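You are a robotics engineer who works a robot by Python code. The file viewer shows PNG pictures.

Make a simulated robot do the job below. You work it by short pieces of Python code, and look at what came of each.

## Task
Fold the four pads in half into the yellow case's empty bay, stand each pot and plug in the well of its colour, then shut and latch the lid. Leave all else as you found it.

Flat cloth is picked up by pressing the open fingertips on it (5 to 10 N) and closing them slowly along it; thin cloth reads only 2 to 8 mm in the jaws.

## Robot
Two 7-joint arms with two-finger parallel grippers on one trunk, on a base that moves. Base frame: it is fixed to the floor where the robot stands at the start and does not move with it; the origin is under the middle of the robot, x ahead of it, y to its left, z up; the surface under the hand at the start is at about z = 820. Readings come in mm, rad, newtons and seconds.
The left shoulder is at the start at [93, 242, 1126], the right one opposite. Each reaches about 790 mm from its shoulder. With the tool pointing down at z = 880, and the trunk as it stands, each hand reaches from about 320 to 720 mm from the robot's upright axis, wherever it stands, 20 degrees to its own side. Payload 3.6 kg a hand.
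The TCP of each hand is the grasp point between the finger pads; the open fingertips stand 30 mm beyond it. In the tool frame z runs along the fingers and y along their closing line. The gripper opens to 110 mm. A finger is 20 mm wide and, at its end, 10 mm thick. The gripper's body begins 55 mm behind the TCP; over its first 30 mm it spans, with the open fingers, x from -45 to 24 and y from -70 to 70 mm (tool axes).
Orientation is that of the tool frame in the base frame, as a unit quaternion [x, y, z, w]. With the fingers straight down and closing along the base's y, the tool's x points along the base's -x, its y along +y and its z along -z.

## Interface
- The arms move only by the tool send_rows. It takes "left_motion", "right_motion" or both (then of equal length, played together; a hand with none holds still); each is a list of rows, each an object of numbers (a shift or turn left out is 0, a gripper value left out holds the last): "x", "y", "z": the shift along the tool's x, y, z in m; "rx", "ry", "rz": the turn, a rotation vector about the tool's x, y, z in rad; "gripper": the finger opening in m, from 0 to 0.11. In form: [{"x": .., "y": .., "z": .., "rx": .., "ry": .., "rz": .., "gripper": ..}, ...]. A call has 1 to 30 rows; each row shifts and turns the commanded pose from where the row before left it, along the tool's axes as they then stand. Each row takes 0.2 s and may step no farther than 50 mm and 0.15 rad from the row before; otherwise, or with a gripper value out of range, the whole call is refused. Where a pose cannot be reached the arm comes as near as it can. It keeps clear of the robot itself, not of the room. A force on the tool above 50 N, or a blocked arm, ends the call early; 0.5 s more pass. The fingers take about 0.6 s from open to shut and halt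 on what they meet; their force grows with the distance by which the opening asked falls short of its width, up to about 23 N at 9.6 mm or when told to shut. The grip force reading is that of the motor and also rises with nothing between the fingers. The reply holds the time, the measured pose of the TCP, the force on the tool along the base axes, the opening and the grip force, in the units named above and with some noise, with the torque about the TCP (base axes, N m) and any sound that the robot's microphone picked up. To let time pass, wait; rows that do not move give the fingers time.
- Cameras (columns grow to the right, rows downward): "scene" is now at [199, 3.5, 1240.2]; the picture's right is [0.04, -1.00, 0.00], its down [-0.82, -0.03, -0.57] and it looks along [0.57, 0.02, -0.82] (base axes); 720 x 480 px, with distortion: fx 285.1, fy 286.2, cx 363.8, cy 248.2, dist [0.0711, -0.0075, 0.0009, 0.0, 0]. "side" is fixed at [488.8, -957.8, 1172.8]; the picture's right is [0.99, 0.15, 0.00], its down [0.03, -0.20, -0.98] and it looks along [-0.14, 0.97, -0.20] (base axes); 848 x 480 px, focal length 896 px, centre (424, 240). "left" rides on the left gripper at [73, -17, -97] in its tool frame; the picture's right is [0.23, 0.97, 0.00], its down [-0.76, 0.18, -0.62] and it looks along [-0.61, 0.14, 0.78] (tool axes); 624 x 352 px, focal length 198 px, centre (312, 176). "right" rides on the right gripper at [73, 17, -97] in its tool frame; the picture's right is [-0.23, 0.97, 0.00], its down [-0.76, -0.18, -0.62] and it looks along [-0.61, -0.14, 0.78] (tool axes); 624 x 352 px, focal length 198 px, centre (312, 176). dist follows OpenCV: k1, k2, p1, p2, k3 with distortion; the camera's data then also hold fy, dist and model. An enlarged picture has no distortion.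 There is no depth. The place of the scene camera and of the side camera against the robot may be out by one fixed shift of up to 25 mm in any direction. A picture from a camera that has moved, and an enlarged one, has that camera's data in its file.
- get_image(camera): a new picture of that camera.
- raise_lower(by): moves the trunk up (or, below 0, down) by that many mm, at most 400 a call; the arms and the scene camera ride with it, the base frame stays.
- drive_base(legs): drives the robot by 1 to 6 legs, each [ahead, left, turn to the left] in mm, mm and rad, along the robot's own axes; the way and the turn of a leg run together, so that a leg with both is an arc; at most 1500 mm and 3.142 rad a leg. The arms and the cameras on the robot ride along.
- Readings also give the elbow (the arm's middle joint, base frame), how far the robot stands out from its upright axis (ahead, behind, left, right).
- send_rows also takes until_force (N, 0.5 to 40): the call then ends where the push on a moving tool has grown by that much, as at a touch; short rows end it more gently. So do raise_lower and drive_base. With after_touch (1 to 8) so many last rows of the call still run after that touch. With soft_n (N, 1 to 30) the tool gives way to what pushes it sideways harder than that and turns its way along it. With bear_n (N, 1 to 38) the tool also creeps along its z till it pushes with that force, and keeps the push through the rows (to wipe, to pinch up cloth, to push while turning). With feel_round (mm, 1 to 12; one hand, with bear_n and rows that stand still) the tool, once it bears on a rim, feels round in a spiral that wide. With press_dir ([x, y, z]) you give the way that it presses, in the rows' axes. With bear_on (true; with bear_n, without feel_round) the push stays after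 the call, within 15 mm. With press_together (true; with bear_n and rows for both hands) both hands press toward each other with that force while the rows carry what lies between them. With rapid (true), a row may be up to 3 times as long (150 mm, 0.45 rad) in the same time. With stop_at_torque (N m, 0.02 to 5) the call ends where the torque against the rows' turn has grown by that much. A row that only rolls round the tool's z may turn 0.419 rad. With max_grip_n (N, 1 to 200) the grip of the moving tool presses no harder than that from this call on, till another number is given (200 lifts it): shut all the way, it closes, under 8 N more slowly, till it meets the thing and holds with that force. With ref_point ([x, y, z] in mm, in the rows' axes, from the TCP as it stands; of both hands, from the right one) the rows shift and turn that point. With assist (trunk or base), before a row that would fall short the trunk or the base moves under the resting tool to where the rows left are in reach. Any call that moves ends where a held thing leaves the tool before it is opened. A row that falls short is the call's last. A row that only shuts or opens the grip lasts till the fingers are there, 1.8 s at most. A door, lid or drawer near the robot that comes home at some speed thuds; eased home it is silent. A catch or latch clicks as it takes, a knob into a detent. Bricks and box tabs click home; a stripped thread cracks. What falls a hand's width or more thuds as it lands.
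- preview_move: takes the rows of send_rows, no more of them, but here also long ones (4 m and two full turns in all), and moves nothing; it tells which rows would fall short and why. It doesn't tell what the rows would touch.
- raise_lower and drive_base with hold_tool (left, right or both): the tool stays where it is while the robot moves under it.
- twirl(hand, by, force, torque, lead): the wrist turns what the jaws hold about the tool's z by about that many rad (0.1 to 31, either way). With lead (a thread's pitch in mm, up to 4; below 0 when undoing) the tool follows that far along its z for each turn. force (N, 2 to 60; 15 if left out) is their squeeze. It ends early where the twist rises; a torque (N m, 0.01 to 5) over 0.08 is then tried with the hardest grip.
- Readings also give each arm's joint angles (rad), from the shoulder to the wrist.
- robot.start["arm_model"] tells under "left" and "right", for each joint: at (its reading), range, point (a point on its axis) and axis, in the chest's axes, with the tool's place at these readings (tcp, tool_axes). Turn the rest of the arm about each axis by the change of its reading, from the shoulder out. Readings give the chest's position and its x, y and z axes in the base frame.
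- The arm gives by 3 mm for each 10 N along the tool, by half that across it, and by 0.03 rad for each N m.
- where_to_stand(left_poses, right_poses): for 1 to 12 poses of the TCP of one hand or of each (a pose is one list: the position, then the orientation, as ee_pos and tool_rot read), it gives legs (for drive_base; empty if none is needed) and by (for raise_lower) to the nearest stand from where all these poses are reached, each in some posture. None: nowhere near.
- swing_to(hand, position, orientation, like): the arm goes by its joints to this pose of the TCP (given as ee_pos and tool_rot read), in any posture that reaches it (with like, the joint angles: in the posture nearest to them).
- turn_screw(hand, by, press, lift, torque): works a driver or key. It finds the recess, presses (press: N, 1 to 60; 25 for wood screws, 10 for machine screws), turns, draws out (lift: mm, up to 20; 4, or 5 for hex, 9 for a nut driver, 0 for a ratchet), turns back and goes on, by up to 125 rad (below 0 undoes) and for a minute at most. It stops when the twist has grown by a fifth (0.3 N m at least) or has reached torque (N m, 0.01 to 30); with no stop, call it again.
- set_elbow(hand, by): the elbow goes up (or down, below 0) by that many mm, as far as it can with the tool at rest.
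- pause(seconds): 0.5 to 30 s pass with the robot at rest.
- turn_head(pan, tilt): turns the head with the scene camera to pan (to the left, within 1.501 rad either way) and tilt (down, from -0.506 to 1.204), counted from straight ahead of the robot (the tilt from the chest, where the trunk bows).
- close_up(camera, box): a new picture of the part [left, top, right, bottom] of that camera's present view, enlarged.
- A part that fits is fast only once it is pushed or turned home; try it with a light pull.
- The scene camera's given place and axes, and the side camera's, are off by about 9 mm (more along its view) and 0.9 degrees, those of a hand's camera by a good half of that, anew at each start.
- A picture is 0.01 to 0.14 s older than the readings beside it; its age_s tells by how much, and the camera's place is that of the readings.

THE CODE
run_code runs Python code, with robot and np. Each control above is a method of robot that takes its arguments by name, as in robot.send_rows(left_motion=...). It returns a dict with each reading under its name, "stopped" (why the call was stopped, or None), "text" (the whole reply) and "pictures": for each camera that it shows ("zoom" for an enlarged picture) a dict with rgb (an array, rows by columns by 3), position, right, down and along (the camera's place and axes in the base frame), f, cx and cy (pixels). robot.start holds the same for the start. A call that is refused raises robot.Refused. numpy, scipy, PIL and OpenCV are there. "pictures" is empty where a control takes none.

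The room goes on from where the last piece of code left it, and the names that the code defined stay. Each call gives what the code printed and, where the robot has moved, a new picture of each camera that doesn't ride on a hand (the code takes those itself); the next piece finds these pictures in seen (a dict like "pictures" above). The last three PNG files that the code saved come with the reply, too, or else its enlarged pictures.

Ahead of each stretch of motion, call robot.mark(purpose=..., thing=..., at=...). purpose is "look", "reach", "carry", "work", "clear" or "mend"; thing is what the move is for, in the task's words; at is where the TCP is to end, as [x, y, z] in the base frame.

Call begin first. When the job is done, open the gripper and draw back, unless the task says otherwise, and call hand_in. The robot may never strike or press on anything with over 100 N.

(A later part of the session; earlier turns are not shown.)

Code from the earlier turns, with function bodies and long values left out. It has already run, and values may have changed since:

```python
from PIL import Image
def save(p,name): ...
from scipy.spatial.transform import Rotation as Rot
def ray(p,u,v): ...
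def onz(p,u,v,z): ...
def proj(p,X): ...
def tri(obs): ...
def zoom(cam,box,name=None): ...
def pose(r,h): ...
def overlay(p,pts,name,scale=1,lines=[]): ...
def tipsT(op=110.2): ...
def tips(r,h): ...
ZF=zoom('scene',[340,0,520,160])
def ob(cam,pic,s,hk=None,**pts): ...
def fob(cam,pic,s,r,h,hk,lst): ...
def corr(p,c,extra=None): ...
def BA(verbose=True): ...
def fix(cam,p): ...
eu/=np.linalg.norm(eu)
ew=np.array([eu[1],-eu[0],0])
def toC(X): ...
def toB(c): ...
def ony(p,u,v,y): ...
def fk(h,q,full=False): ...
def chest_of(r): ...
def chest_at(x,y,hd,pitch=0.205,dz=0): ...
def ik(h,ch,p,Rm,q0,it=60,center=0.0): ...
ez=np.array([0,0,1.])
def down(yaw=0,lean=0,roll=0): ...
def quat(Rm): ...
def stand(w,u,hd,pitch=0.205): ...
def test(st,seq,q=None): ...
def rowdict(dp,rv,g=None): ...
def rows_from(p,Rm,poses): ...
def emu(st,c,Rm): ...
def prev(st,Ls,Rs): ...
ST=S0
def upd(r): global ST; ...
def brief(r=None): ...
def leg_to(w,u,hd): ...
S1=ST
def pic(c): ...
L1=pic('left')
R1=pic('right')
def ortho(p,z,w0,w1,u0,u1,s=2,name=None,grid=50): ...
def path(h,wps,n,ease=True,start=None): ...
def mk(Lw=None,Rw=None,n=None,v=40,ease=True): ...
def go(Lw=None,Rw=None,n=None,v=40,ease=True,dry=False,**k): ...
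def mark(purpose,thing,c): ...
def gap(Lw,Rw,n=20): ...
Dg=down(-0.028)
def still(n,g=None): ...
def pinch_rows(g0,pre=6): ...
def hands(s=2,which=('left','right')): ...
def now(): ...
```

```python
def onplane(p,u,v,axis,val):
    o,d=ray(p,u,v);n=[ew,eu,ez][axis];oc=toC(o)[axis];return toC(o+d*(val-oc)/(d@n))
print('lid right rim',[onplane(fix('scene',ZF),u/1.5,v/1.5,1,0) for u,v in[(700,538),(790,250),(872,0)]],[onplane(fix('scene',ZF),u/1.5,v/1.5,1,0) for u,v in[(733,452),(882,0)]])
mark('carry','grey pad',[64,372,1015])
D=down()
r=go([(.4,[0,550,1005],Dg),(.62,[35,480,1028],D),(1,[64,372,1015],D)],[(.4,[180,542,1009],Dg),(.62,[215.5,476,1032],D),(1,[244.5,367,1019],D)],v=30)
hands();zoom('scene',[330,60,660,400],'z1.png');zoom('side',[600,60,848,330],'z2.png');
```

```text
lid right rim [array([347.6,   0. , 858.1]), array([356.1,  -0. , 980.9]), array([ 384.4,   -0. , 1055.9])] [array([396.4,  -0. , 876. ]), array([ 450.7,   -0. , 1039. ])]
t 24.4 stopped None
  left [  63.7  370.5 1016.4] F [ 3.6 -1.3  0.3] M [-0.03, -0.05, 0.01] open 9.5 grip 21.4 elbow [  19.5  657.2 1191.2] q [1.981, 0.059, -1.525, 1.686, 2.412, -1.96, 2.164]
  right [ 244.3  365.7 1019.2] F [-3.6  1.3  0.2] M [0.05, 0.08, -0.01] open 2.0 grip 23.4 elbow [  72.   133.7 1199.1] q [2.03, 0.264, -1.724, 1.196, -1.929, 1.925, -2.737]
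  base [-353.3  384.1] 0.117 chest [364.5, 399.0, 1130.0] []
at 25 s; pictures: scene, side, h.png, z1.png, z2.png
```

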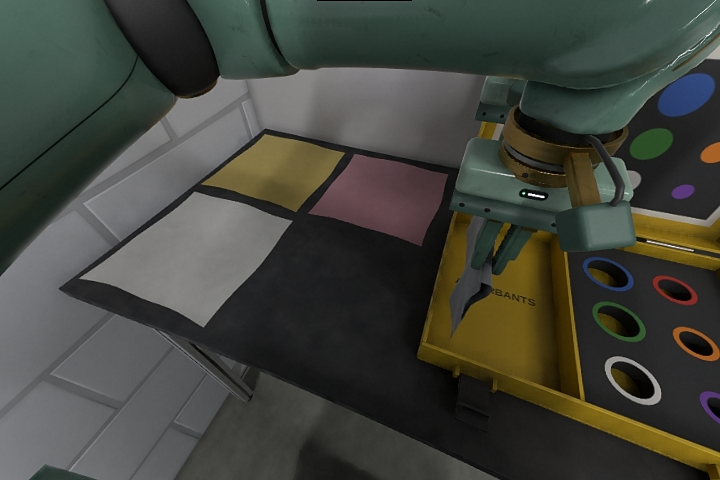

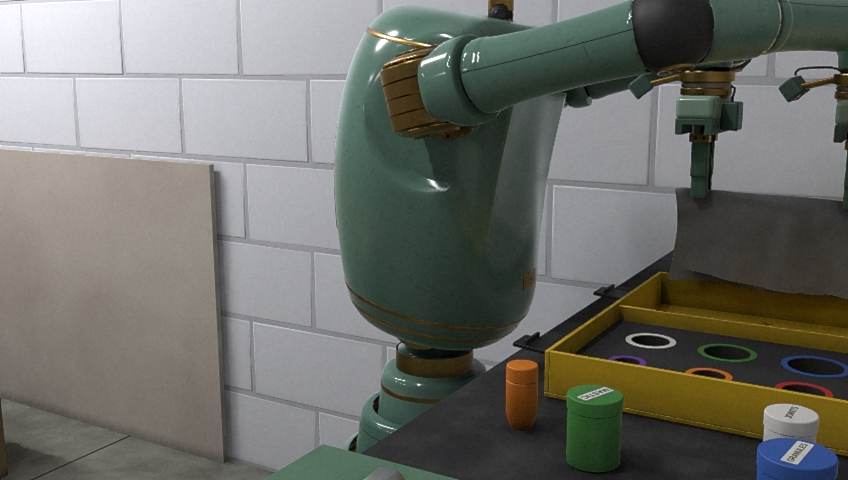

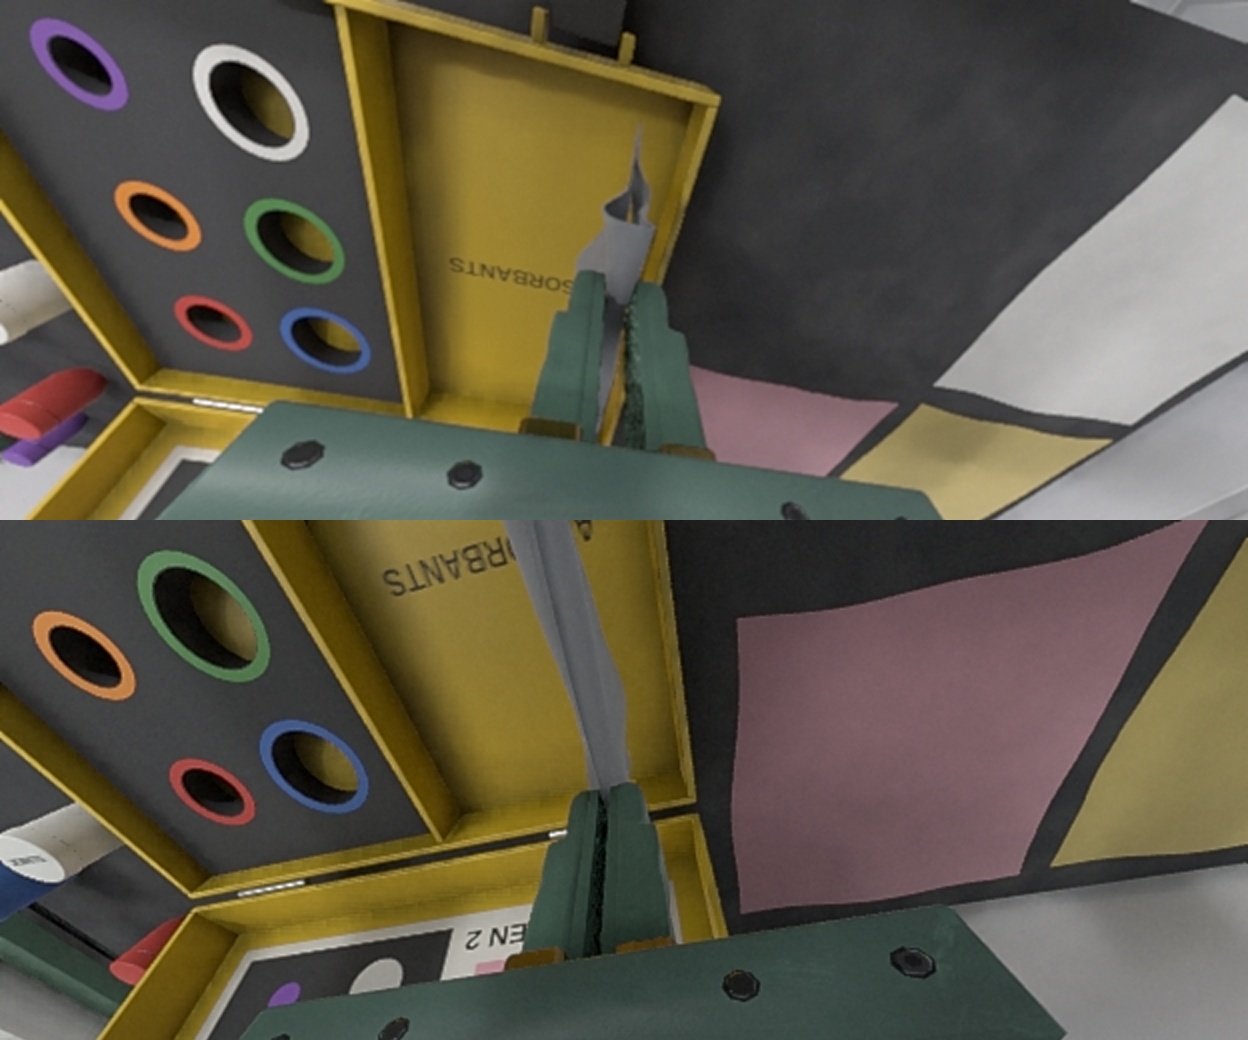

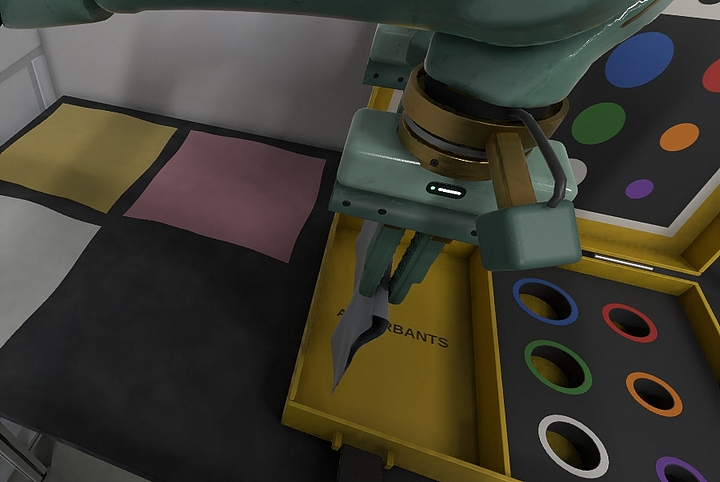

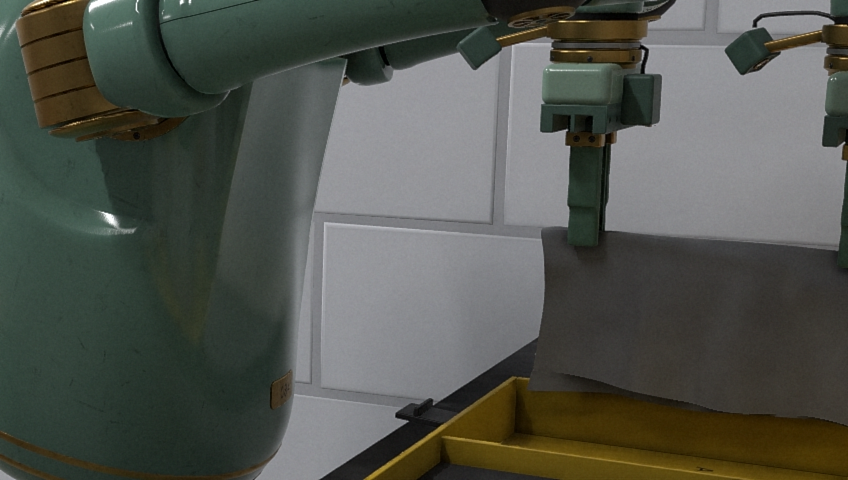

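```python
def lay(base,g=179,wl=64,du=-5,dz=4,u_end=267,R=None,Lh=110):
    R=D if R is None else R
    pts=[(.25,382,base+Lh+14),(.42,367,base+Lh-10),(.6,333,base+Lh*.6),(.8,296,base+34),(1,u_end,base+13)]
    return [(t,[wl,u+2,z+27.6],R) for t,u,z in pts],[(t,[wl+g,u+2+du,z+27.6+dz],R) for t,u,z in pts]
mark('work','grey pad',[64,269,867])
r=go(*lay(826),n=16)
hands();zoom('scene',[400,160,660,420],'z1.png');zoom('side',[600,200,848,360],'z2.png');
```

```text
t 28.8 stopped None
  left [ 64.  270.4 866.5] F [ 3.7 -1.2 -0.1] M [-0.07, -0.07, 0.0] open 9.5 grip 22.2 elbow [  14.5  554.7 1084.9] q [1.646, -0.272, -1.665, 1.332, 2.019, -1.791, 2.061]
  right [244.3 264.3 870.2] F [-3.4  1.6  1.1] M [0.04, 0.11, -0.01] open 2.0 grip 23.0 elbow [  62.7   46.9 1121. ] q [1.782, 0.546, -1.792, 1.421, -2.019, 1.621, -2.651]
  base [-353.3  384.1] 0.117 chest [364.6, 399.0, 1129.8] []
at 29 s; pictures: scene, side, h.png, z1.png, z2.png
```

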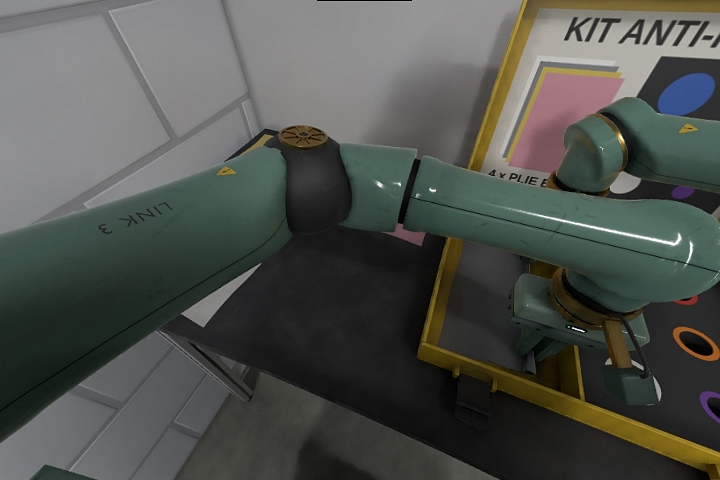

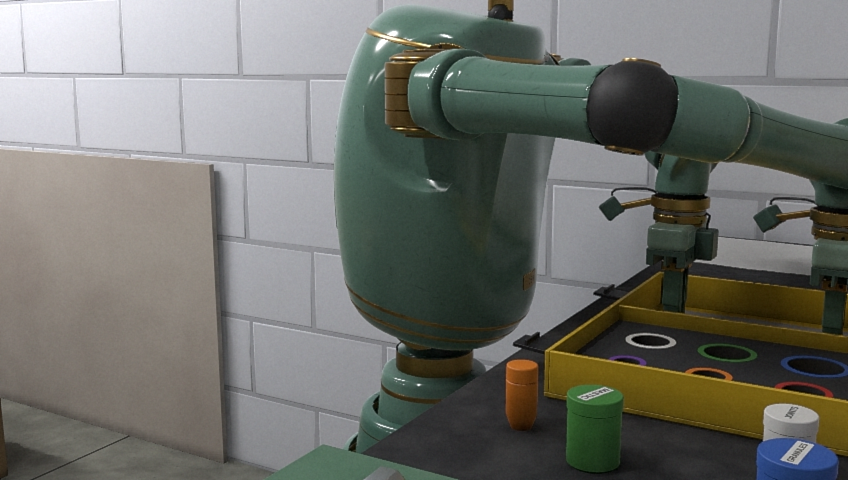

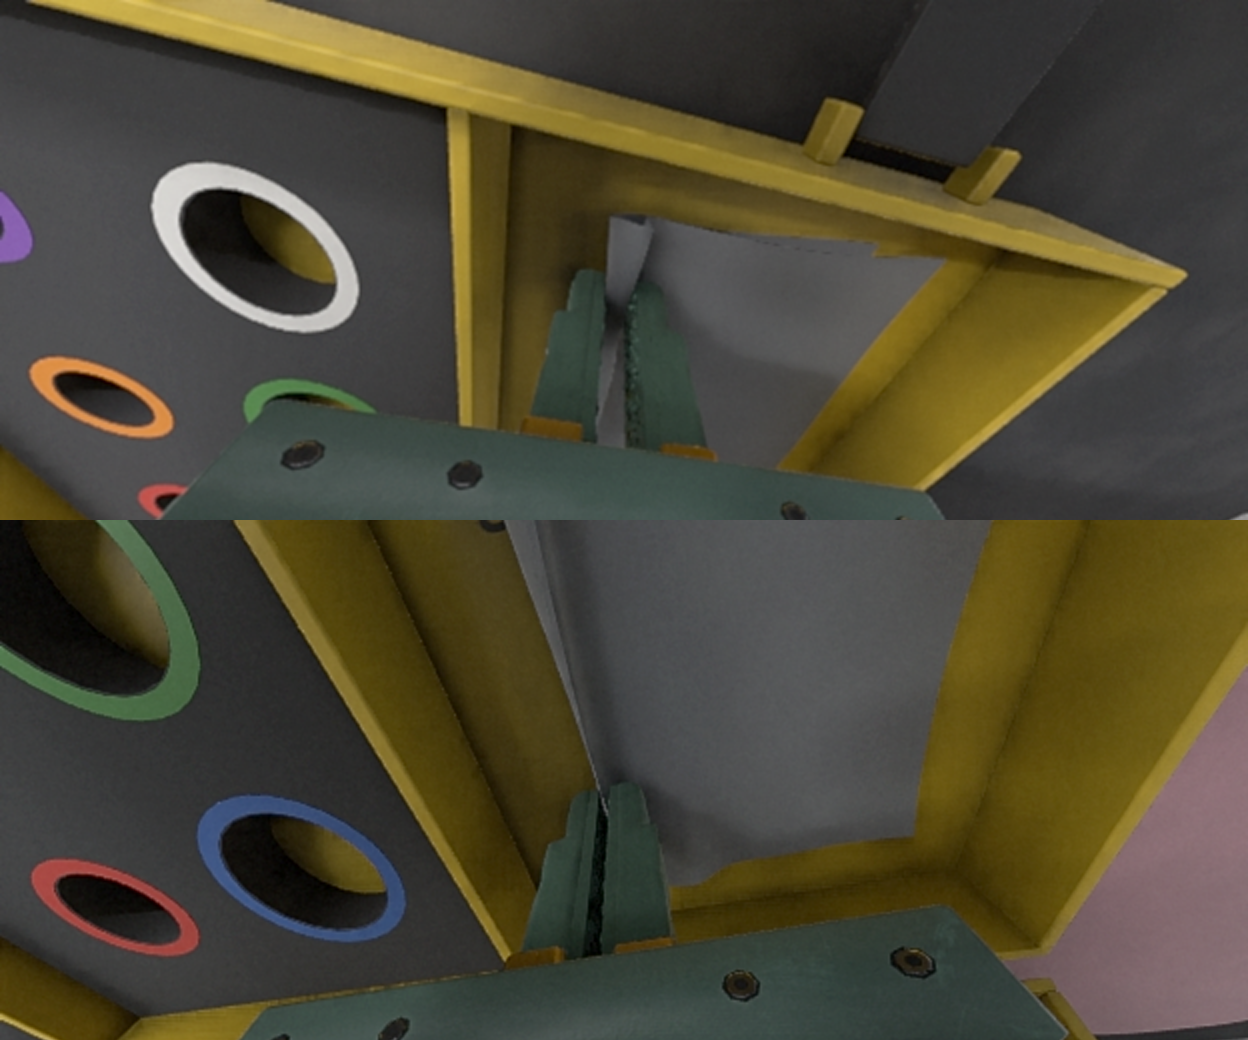

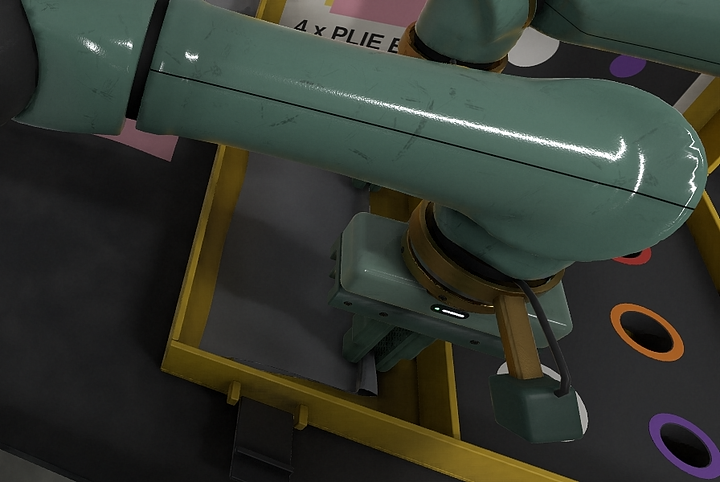

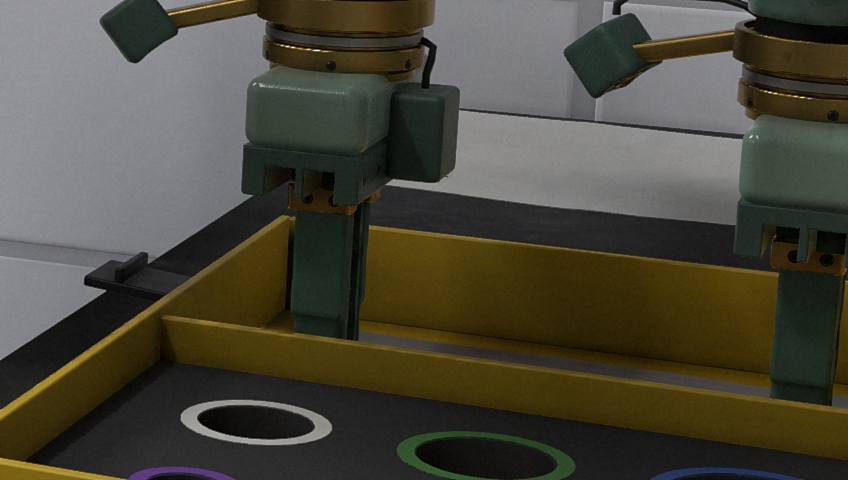

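```python
def cam_at(h,p,Rm):
    ref=L1 if h=='left' else R1;p0,R0=pose(S1,h);q=dict(ref);T=Rm@R0.T
    q['position']=p+T@(ref['position']-p0)
    for k in('right','down','along'): q[k]=T@ref[k]
    return fix(h,q)
p_=np.array([667.6,479.4,849.6]);R_=Rot.from_quat([0.204,0.979,0.001,0]).as_matrix();c_=cam_at('left',p_,R_)
for uv in[(273,96),(953,256),(627,213)]: print(R_.T@(onz(c_,uv[0]/2,uv[1]/2,820)-p_))
p_=toB([154.4,568.6,854]);R_=Dg;c_=cam_at('right',p_,R_)
for uv in[(392,927-520),(915,846-520)]: print(R_.T@(onz(c_,uv[0]/2,uv[1]/2,824)-p_))
c_=fix('left',pic('left'))
for uv in[(947,259),(879,243),(610,217)]: print(toC(onz(c_,uv[0]/2,uv[1]/2,826)))
c_=fix('right',pic('right'))
for uv in[(915,837-520)]: print(toC(onz(c_,uv[0]/2,uv[1]/2,830)))
```

```text
[  41.9 -101.7   29.4]
[ 41.7 107.9  29.8]
[32.  -3.1 29.6]
[ -35.2 -110.8   30. ]
[-39.2 109.2  30. ]
[ 27.  387.8 826. ]
[ 26.9 359.5 826. ]
[ 38.7 263.2 826. ]
[286.6 379.6 830. ]
at 29 s; pictures: none, as the robot has not moved
```

```python
mark('clear','grey pad',[64,262,935])
r=go([(.3,[64,267,867],D,24),(.55,[64,259,872],D,26),(1,[64,262,935],D,30)],[(.3,[244,261,871],D,24),(.55,[244,254,876],D,26),(1,[243,257,939],D,30)],n=8,ease=False)
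H_=hands();zoom('scene',[400,160,660,420],'z1.png');
```

```text
t 31.1 stopped None
  left [ 62.8 261.8 934.5] F [0.1 0.  0. ] M [0.01, 0.0, 0.0] open 30.6 grip 0.1 elbow [  14.7  548.4 1125.2] q [1.775, -0.293, -1.573, 1.323, 2.189, -1.904, 2.114]
  right [243.9 257.  939.6] F [0.  0.  0.1] M [0.0, -0.01, 0.0] open 30.9 grip 0.1 elbow [  57.    37.3 1160. ] q [1.923, 0.579, -1.787, 1.457, -1.97, 1.745, -2.71]
  base [-353.3  384.1] 0.117 chest [364.5, 399.2, 1129.8] []
at 31 s; pictures: scene, side, h.png, z1.png
```

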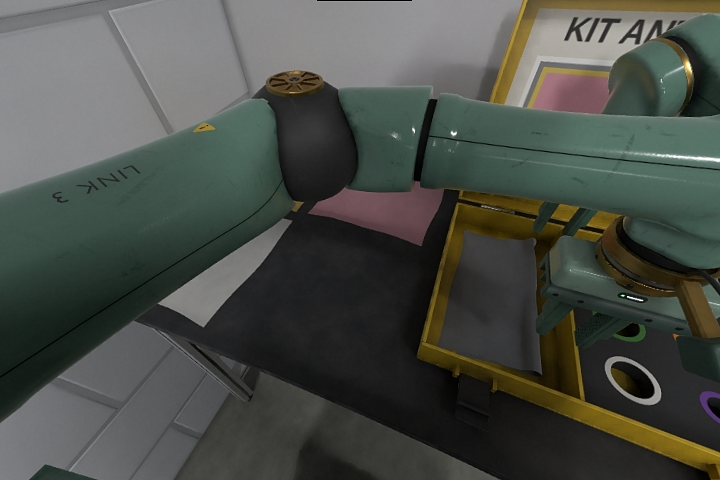

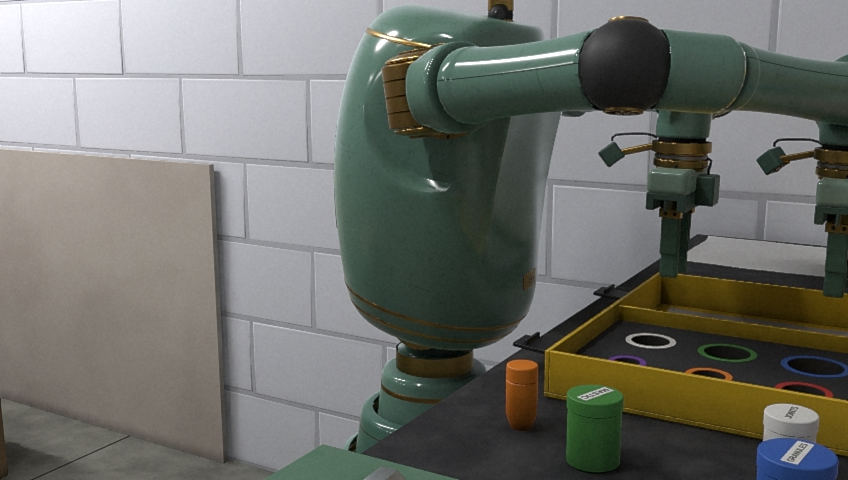

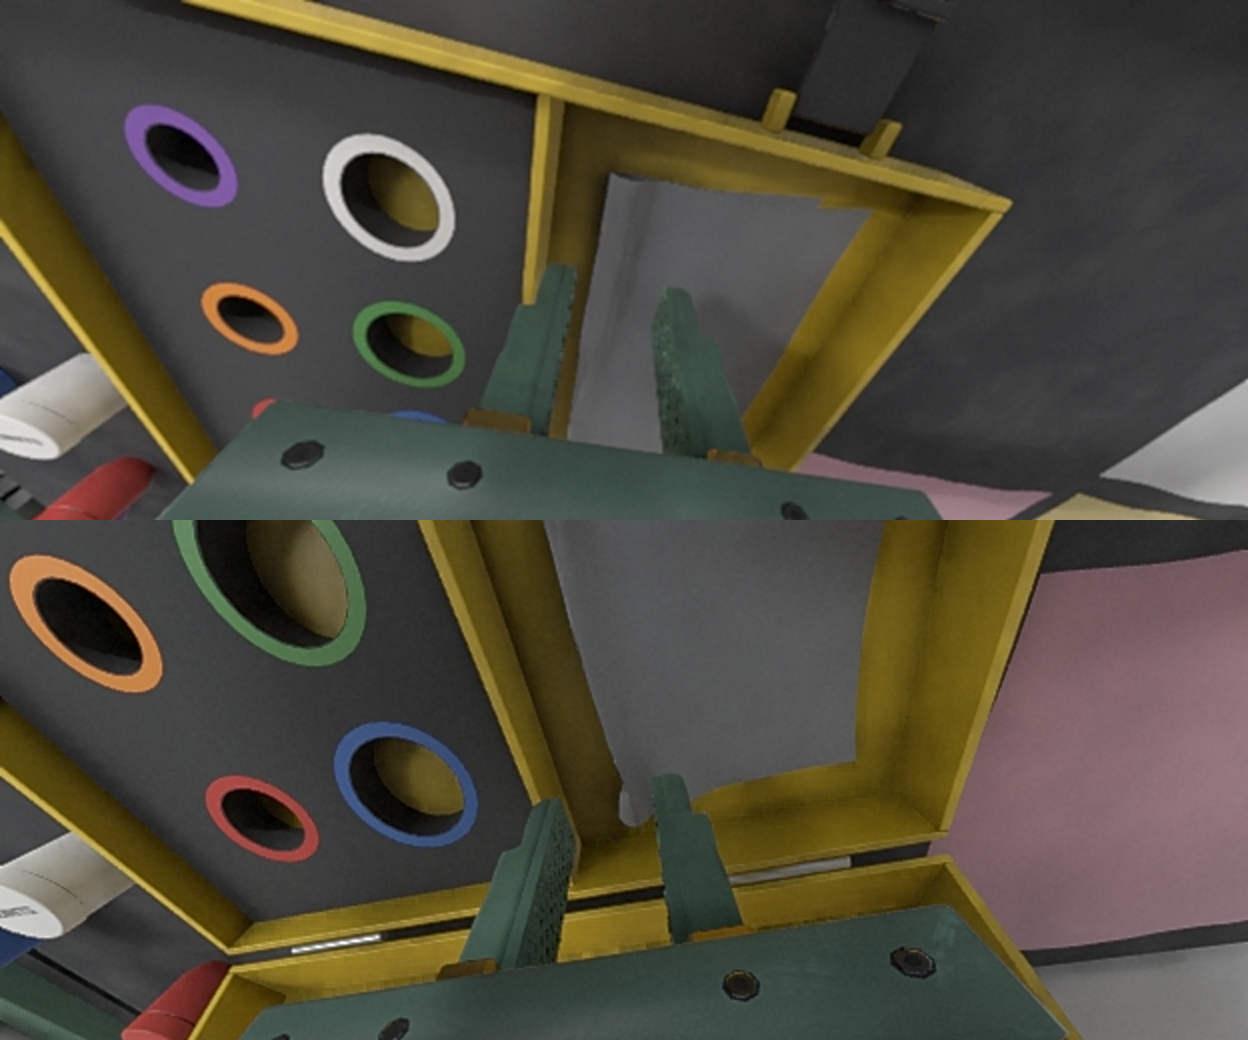

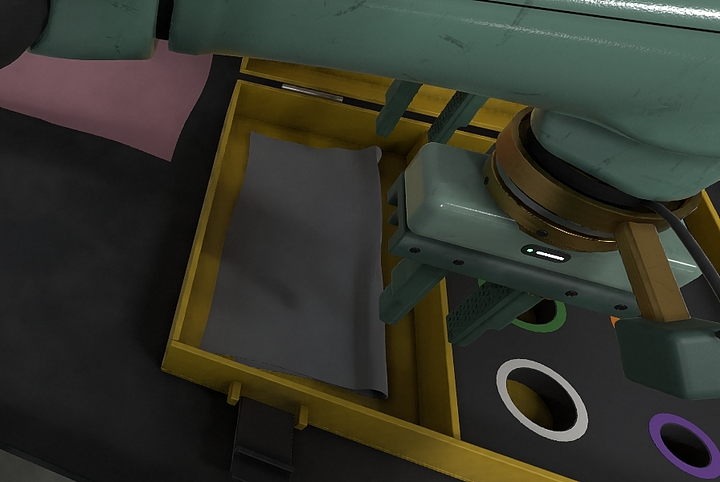

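```python
zz=zoom('scene',[420,200,580,400])
i1=ortho(fix('scene',zz),828,0,310,215,410,3,grid=20)
zl=zoom('left',[270,40,480,230]);i2=ortho(fix('left',zl),825,0,310,215,410,3,grid=20)
Image.fromarray(np.hstack([i1,i2])).save('z1.png')
zr=zoom('right',[280,60,480,200]);overlay(zr,[],'z2.png',1.5);
```

```text
at 31 s; pictures: z1.png, z2.png
```

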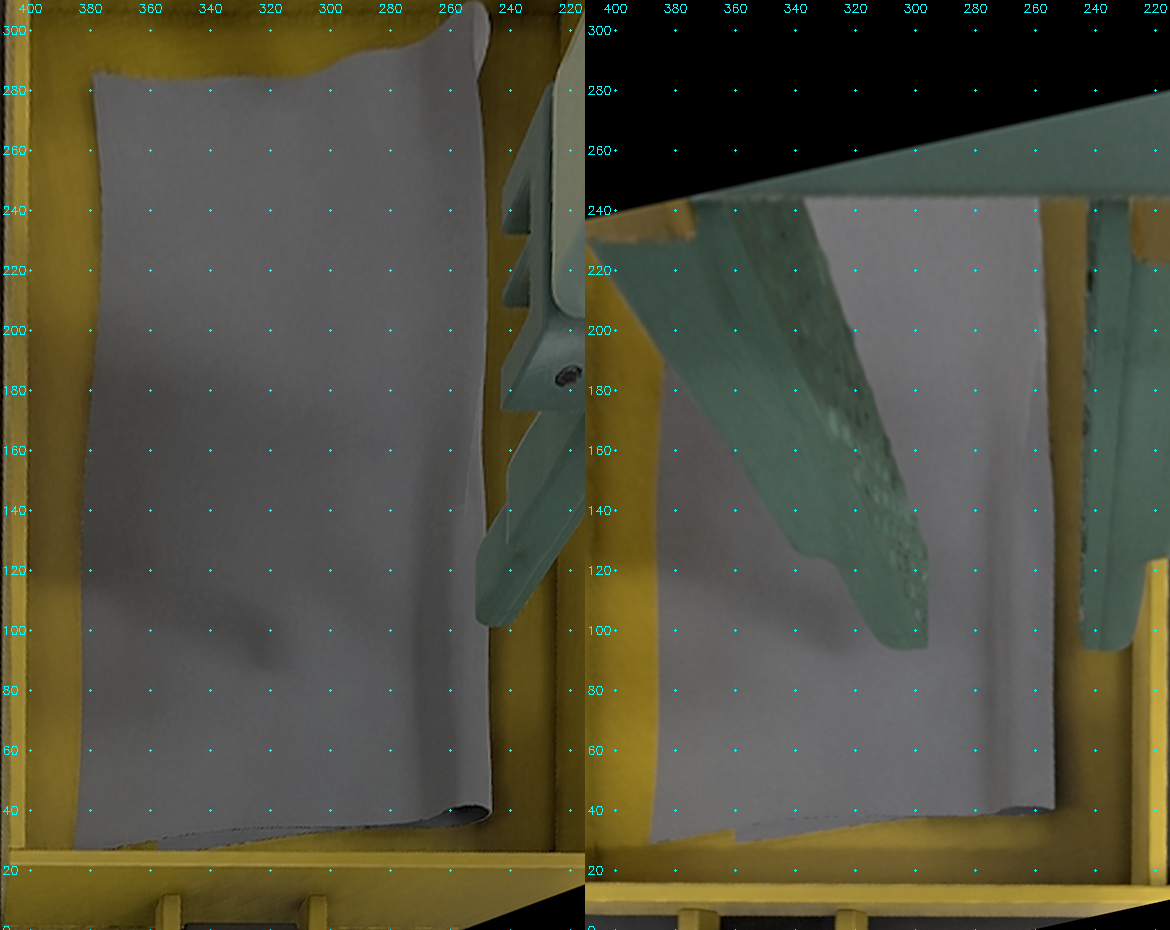

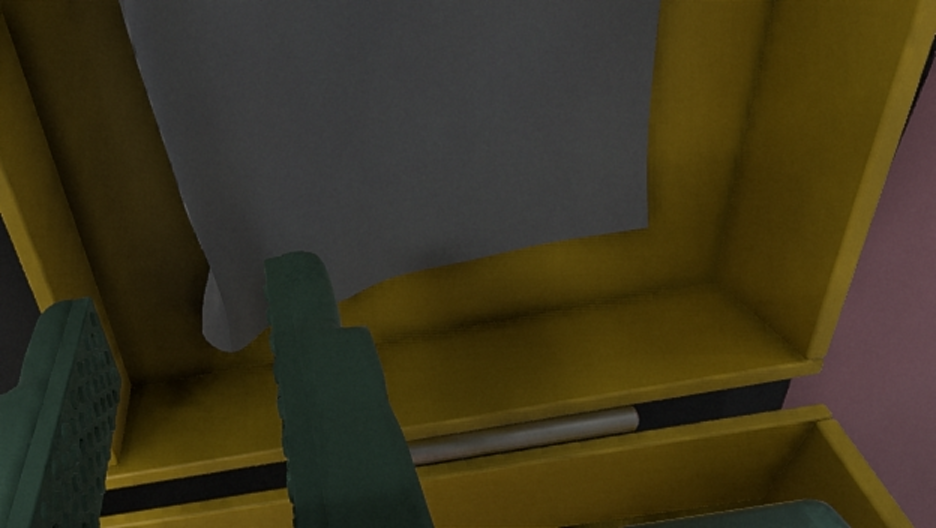

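```python
mark('reach','pink pad',[257,586,852])
r=go([(.35,[85,400,955],D,42),(.7,[215,555,915],Dg,50),(.88,[255,585,876],Dg,50),(1,[257,586,860],Dg,50)],v=42)
def toolpts(h,p,uvs,z=822,s=2):
    c_=fix(h,p);p_,R_=pose(ST,h);dz={'left':-2.4,'right':2}[h]
    return [R_.T@(onz(c_,u/s,v/s,z+dz)-p_) for u,v in uvs]
H_=hands(which=('left',))
```

```text
t 36.3 stopped None
  left [255.8 586.3 860.6] F [ 0.1 -0.1  0.4] M [0.02, 0.01, 0.0] open 50.7 grip 0.1 elbow [   4.6  731.8 1061.9] q [1.555, 0.304, -1.4, 1.059, 1.937, -1.887, 1.204]
  right [244.1 257.  939.4] F [-0.1  0.   0.3] M [0.0, -0.02, 0.0] open 30.9 grip 0.0 elbow [  57.    37.3 1160. ] q [1.927, 0.579, -1.787, 1.459, -1.97, 1.749, -2.709]
  base [-353.3  384.1] 0.117 chest [365.0, 399.1, 1128.3] []
at 36 s; pictures: scene, side, h.png
```

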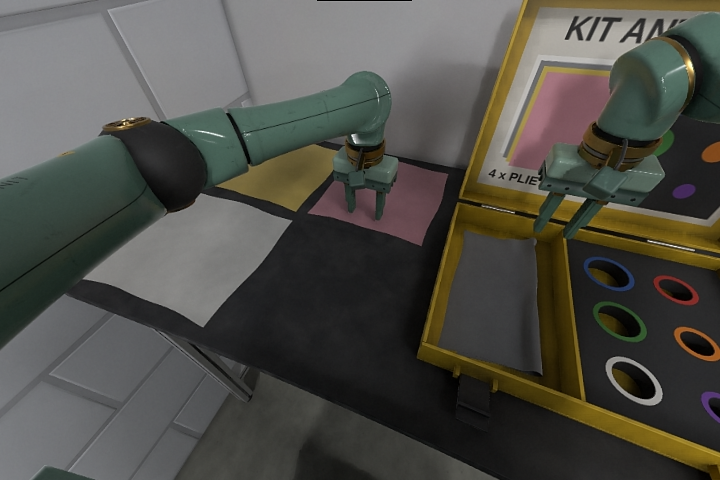

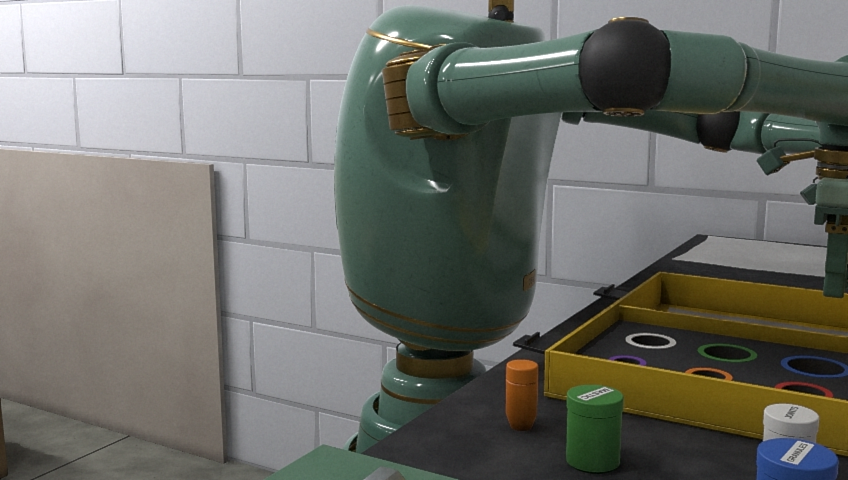

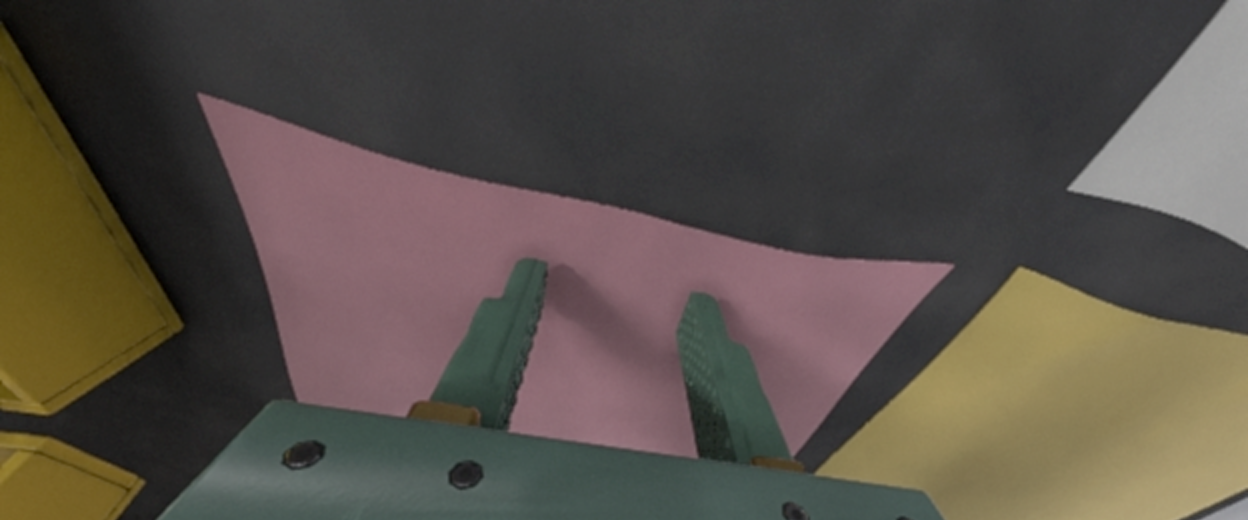

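```python
a_,b_=toolpts('left',H_['left'],[(197,92),(955,264)]);print(a_,b_,(a_+b_)/2)
off=(a_[1]+b_[1])/2
if -10<off<-3:
    mark('work','pink pad',[256,586,850])
    upd(robot.send_rows(left_motion=pinch_rows(50.7)[:-1],bear_n=7));brief()
    H_=hands(which=('left',));zoom('scene',[280,120,480,280],'z1.png')
```

```text
[  35.3 -130.6   40.8] [ 36.2 121.6  41. ] [35.8 -4.5 40.9]
t 45.0 stopped None
  left [256.  586.8 850.5] F [1.3 0.7 8.2] M [0.07, -0.01, -0.02] open 2.4 grip 9.4 elbow [   4.2  729.7 1056. ] q [1.538, 0.297, -1.4, 1.045, 1.909, -1.868, 1.185]
  right [243.7 257.  939.8] F [-0.5  0.2  0.2] M [-0.02, -0.06, 0.0] open 30.9 grip 0.2 elbow [  57.    37.3 1160. ] q [1.927, 0.579, -1.787, 1.459, -1.97, 1.749, -2.709]
  base [-353.3  384.1] 0.117 chest [364.5, 399.2, 1128.6] []
at 45 s; pictures: scene, side, h.png, z1.png
```

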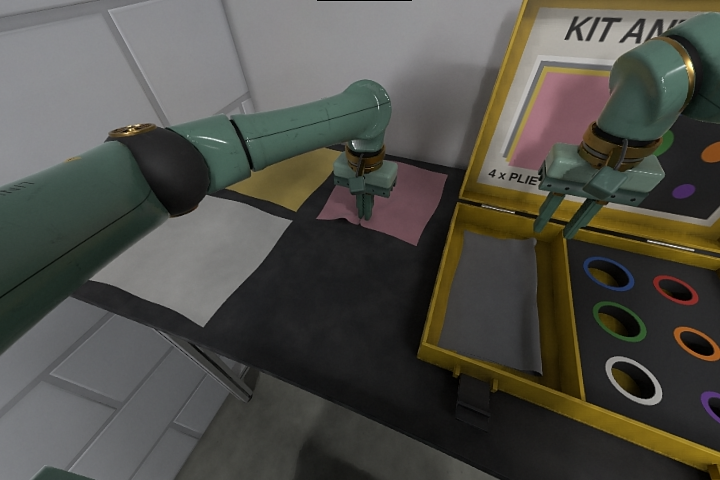

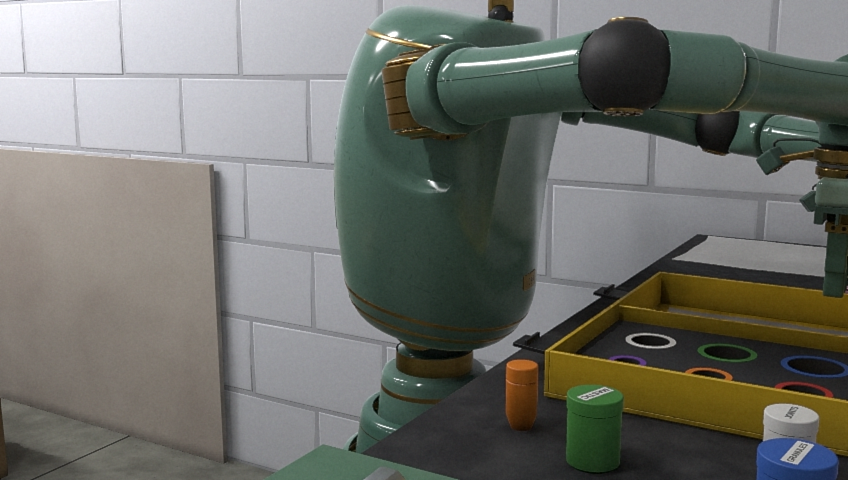

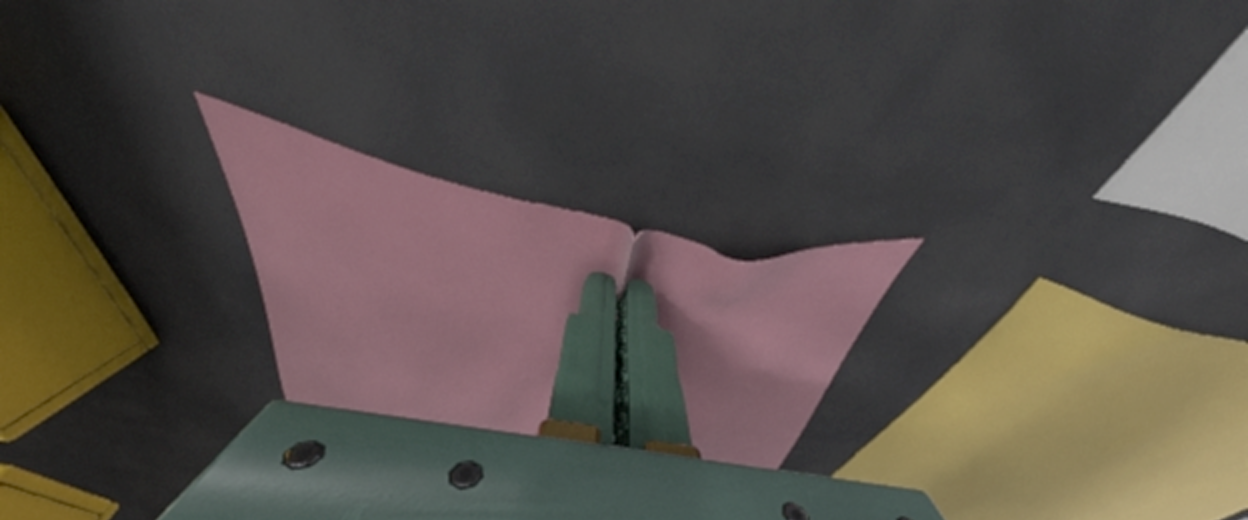

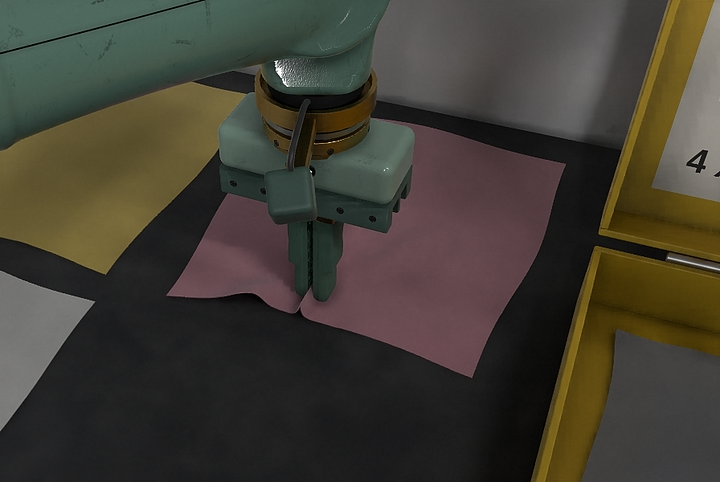

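```python
print(toolpts('left',H_['left'],[(194,91),(924,238),(636,234)]))
z_=zoom('scene',[300,180,400,250]);overlay(z_,[],'z1.png',1.5)
z_=zoom('left',[280,90,480,180]);overlay(z_,[],'z2.png',1.8)
ortho(fix('scene',zoom('scene',[280,120,480,280])),822,180,520,400,740,2.5,'z3.png',grid=20);
```

```text
[array([  38.3, -122.4,   30.1]), array([44.8, 94.8, 31.2]), array([25.5,  1.2, 30.8])]
at 45 s; pictures: z1.png, z2.png, z3.png
```

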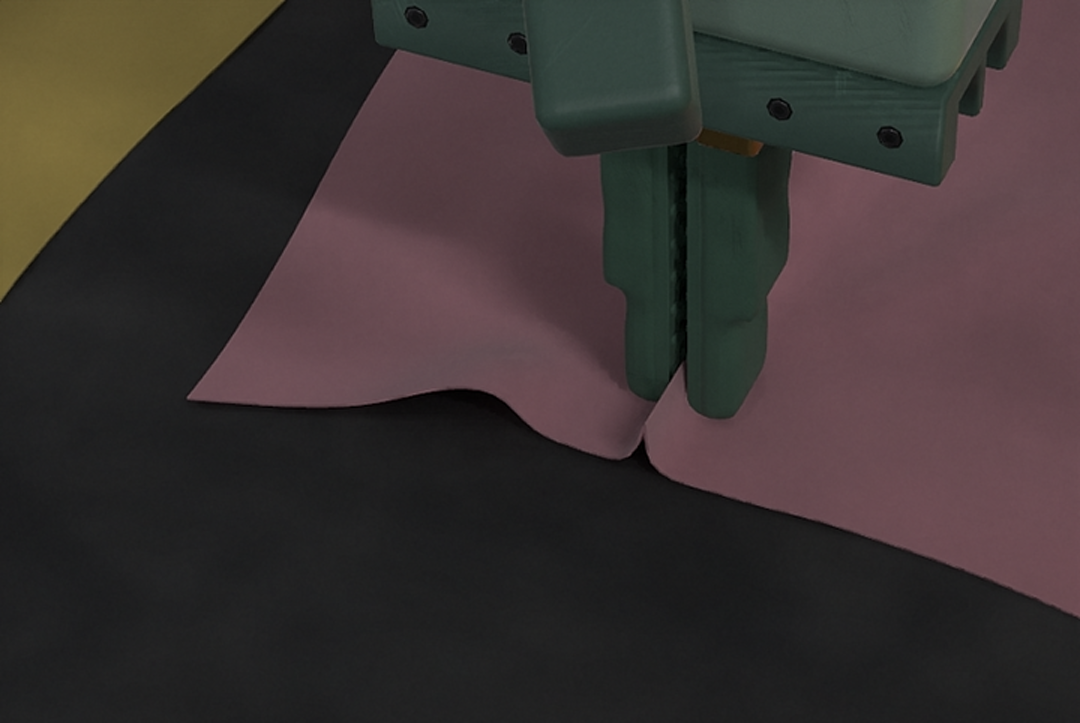

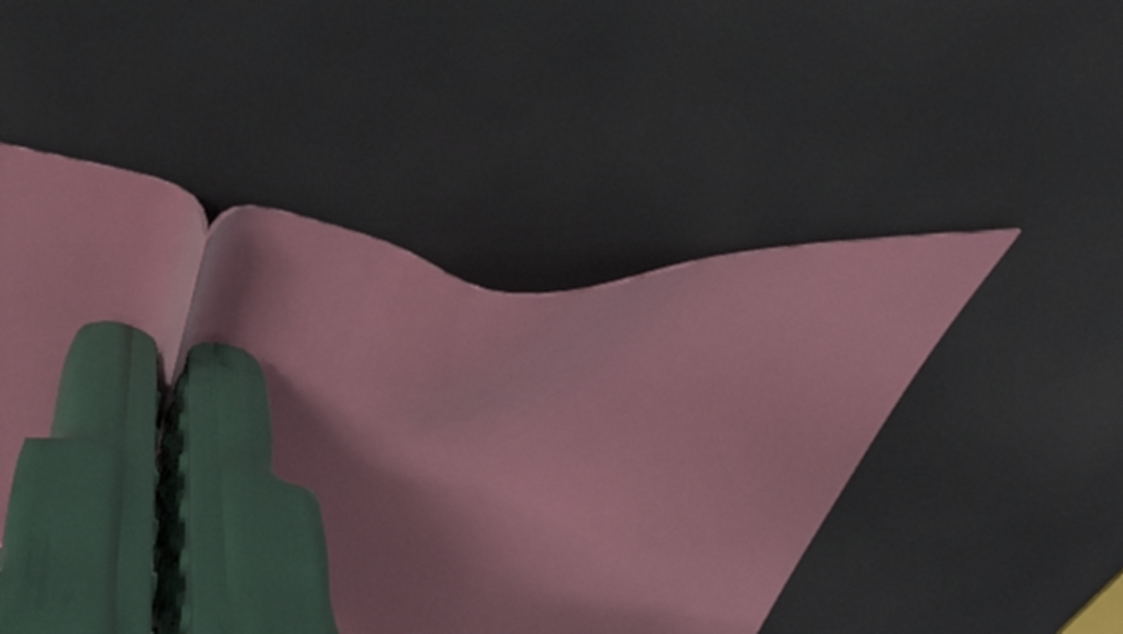

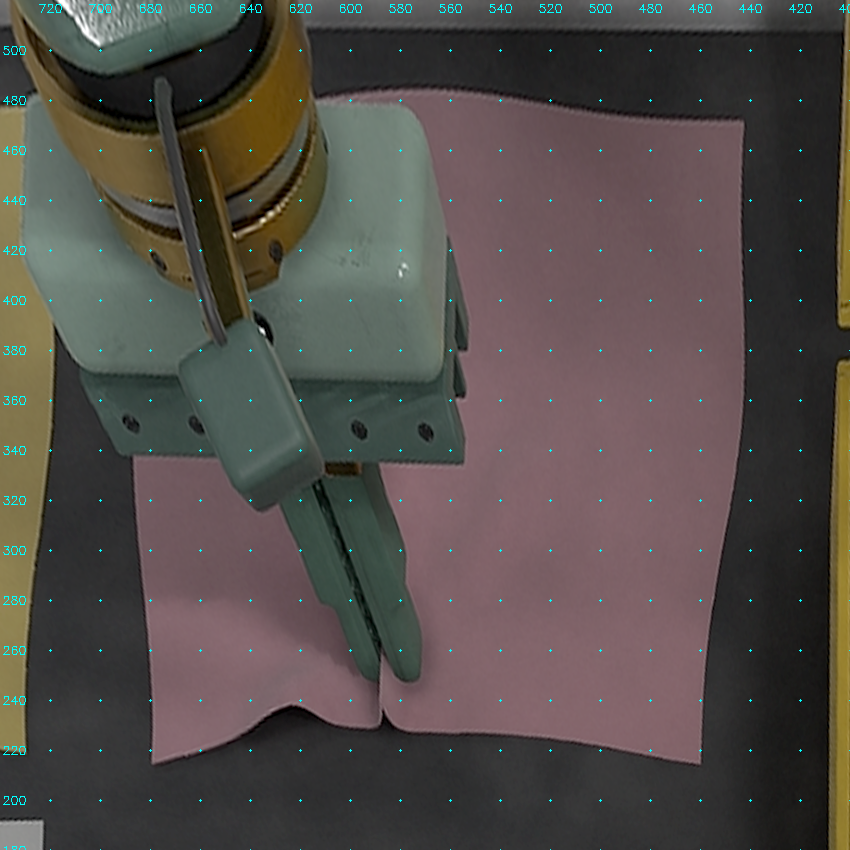

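```python
mark('carry','pink pad',[-15,575,857])
r=go([(.08,[250,587,860],Dg),(.45,[110,581,860],Dg),(.85,[-10,575,860],Dg),(1,[-16,575,860],Dg)],
     [(.45,[215,320,960],D,42),(.8,[175,490,950],Dg,50),(1,[166,560,920],Dg,50)],n=20)
H_=hands();zoom('scene',[180,180,460,410],'z1.png');
```

```text
t 49.4 stopped None
  left [-15.8 573.9 858.6] F [0.3 0.  0. ] M [-0.01, 0.0, 0.0] open 2.4 grip 9.8 elbow [ -76.2  856.7 1064. ] q [1.518, 0.78, -1.602, 2.342, 1.895, -1.878, 2.03]
  right [167.1 560.1 919.6] F [-0.2  0.2  0.1] M [-0.02, -0.03, 0.0] open 50.3 grip 0.0 elbow [  44.2  298.4 1134.9] q [1.819, -0.279, -1.726, 0.855, -1.979, 1.775, -2.424]
  base [-353.3  384.1] 0.115 chest [364.4, 399.5, 1130.0] []
at 49 s; pictures: scene, side, h.png, z1.png
```

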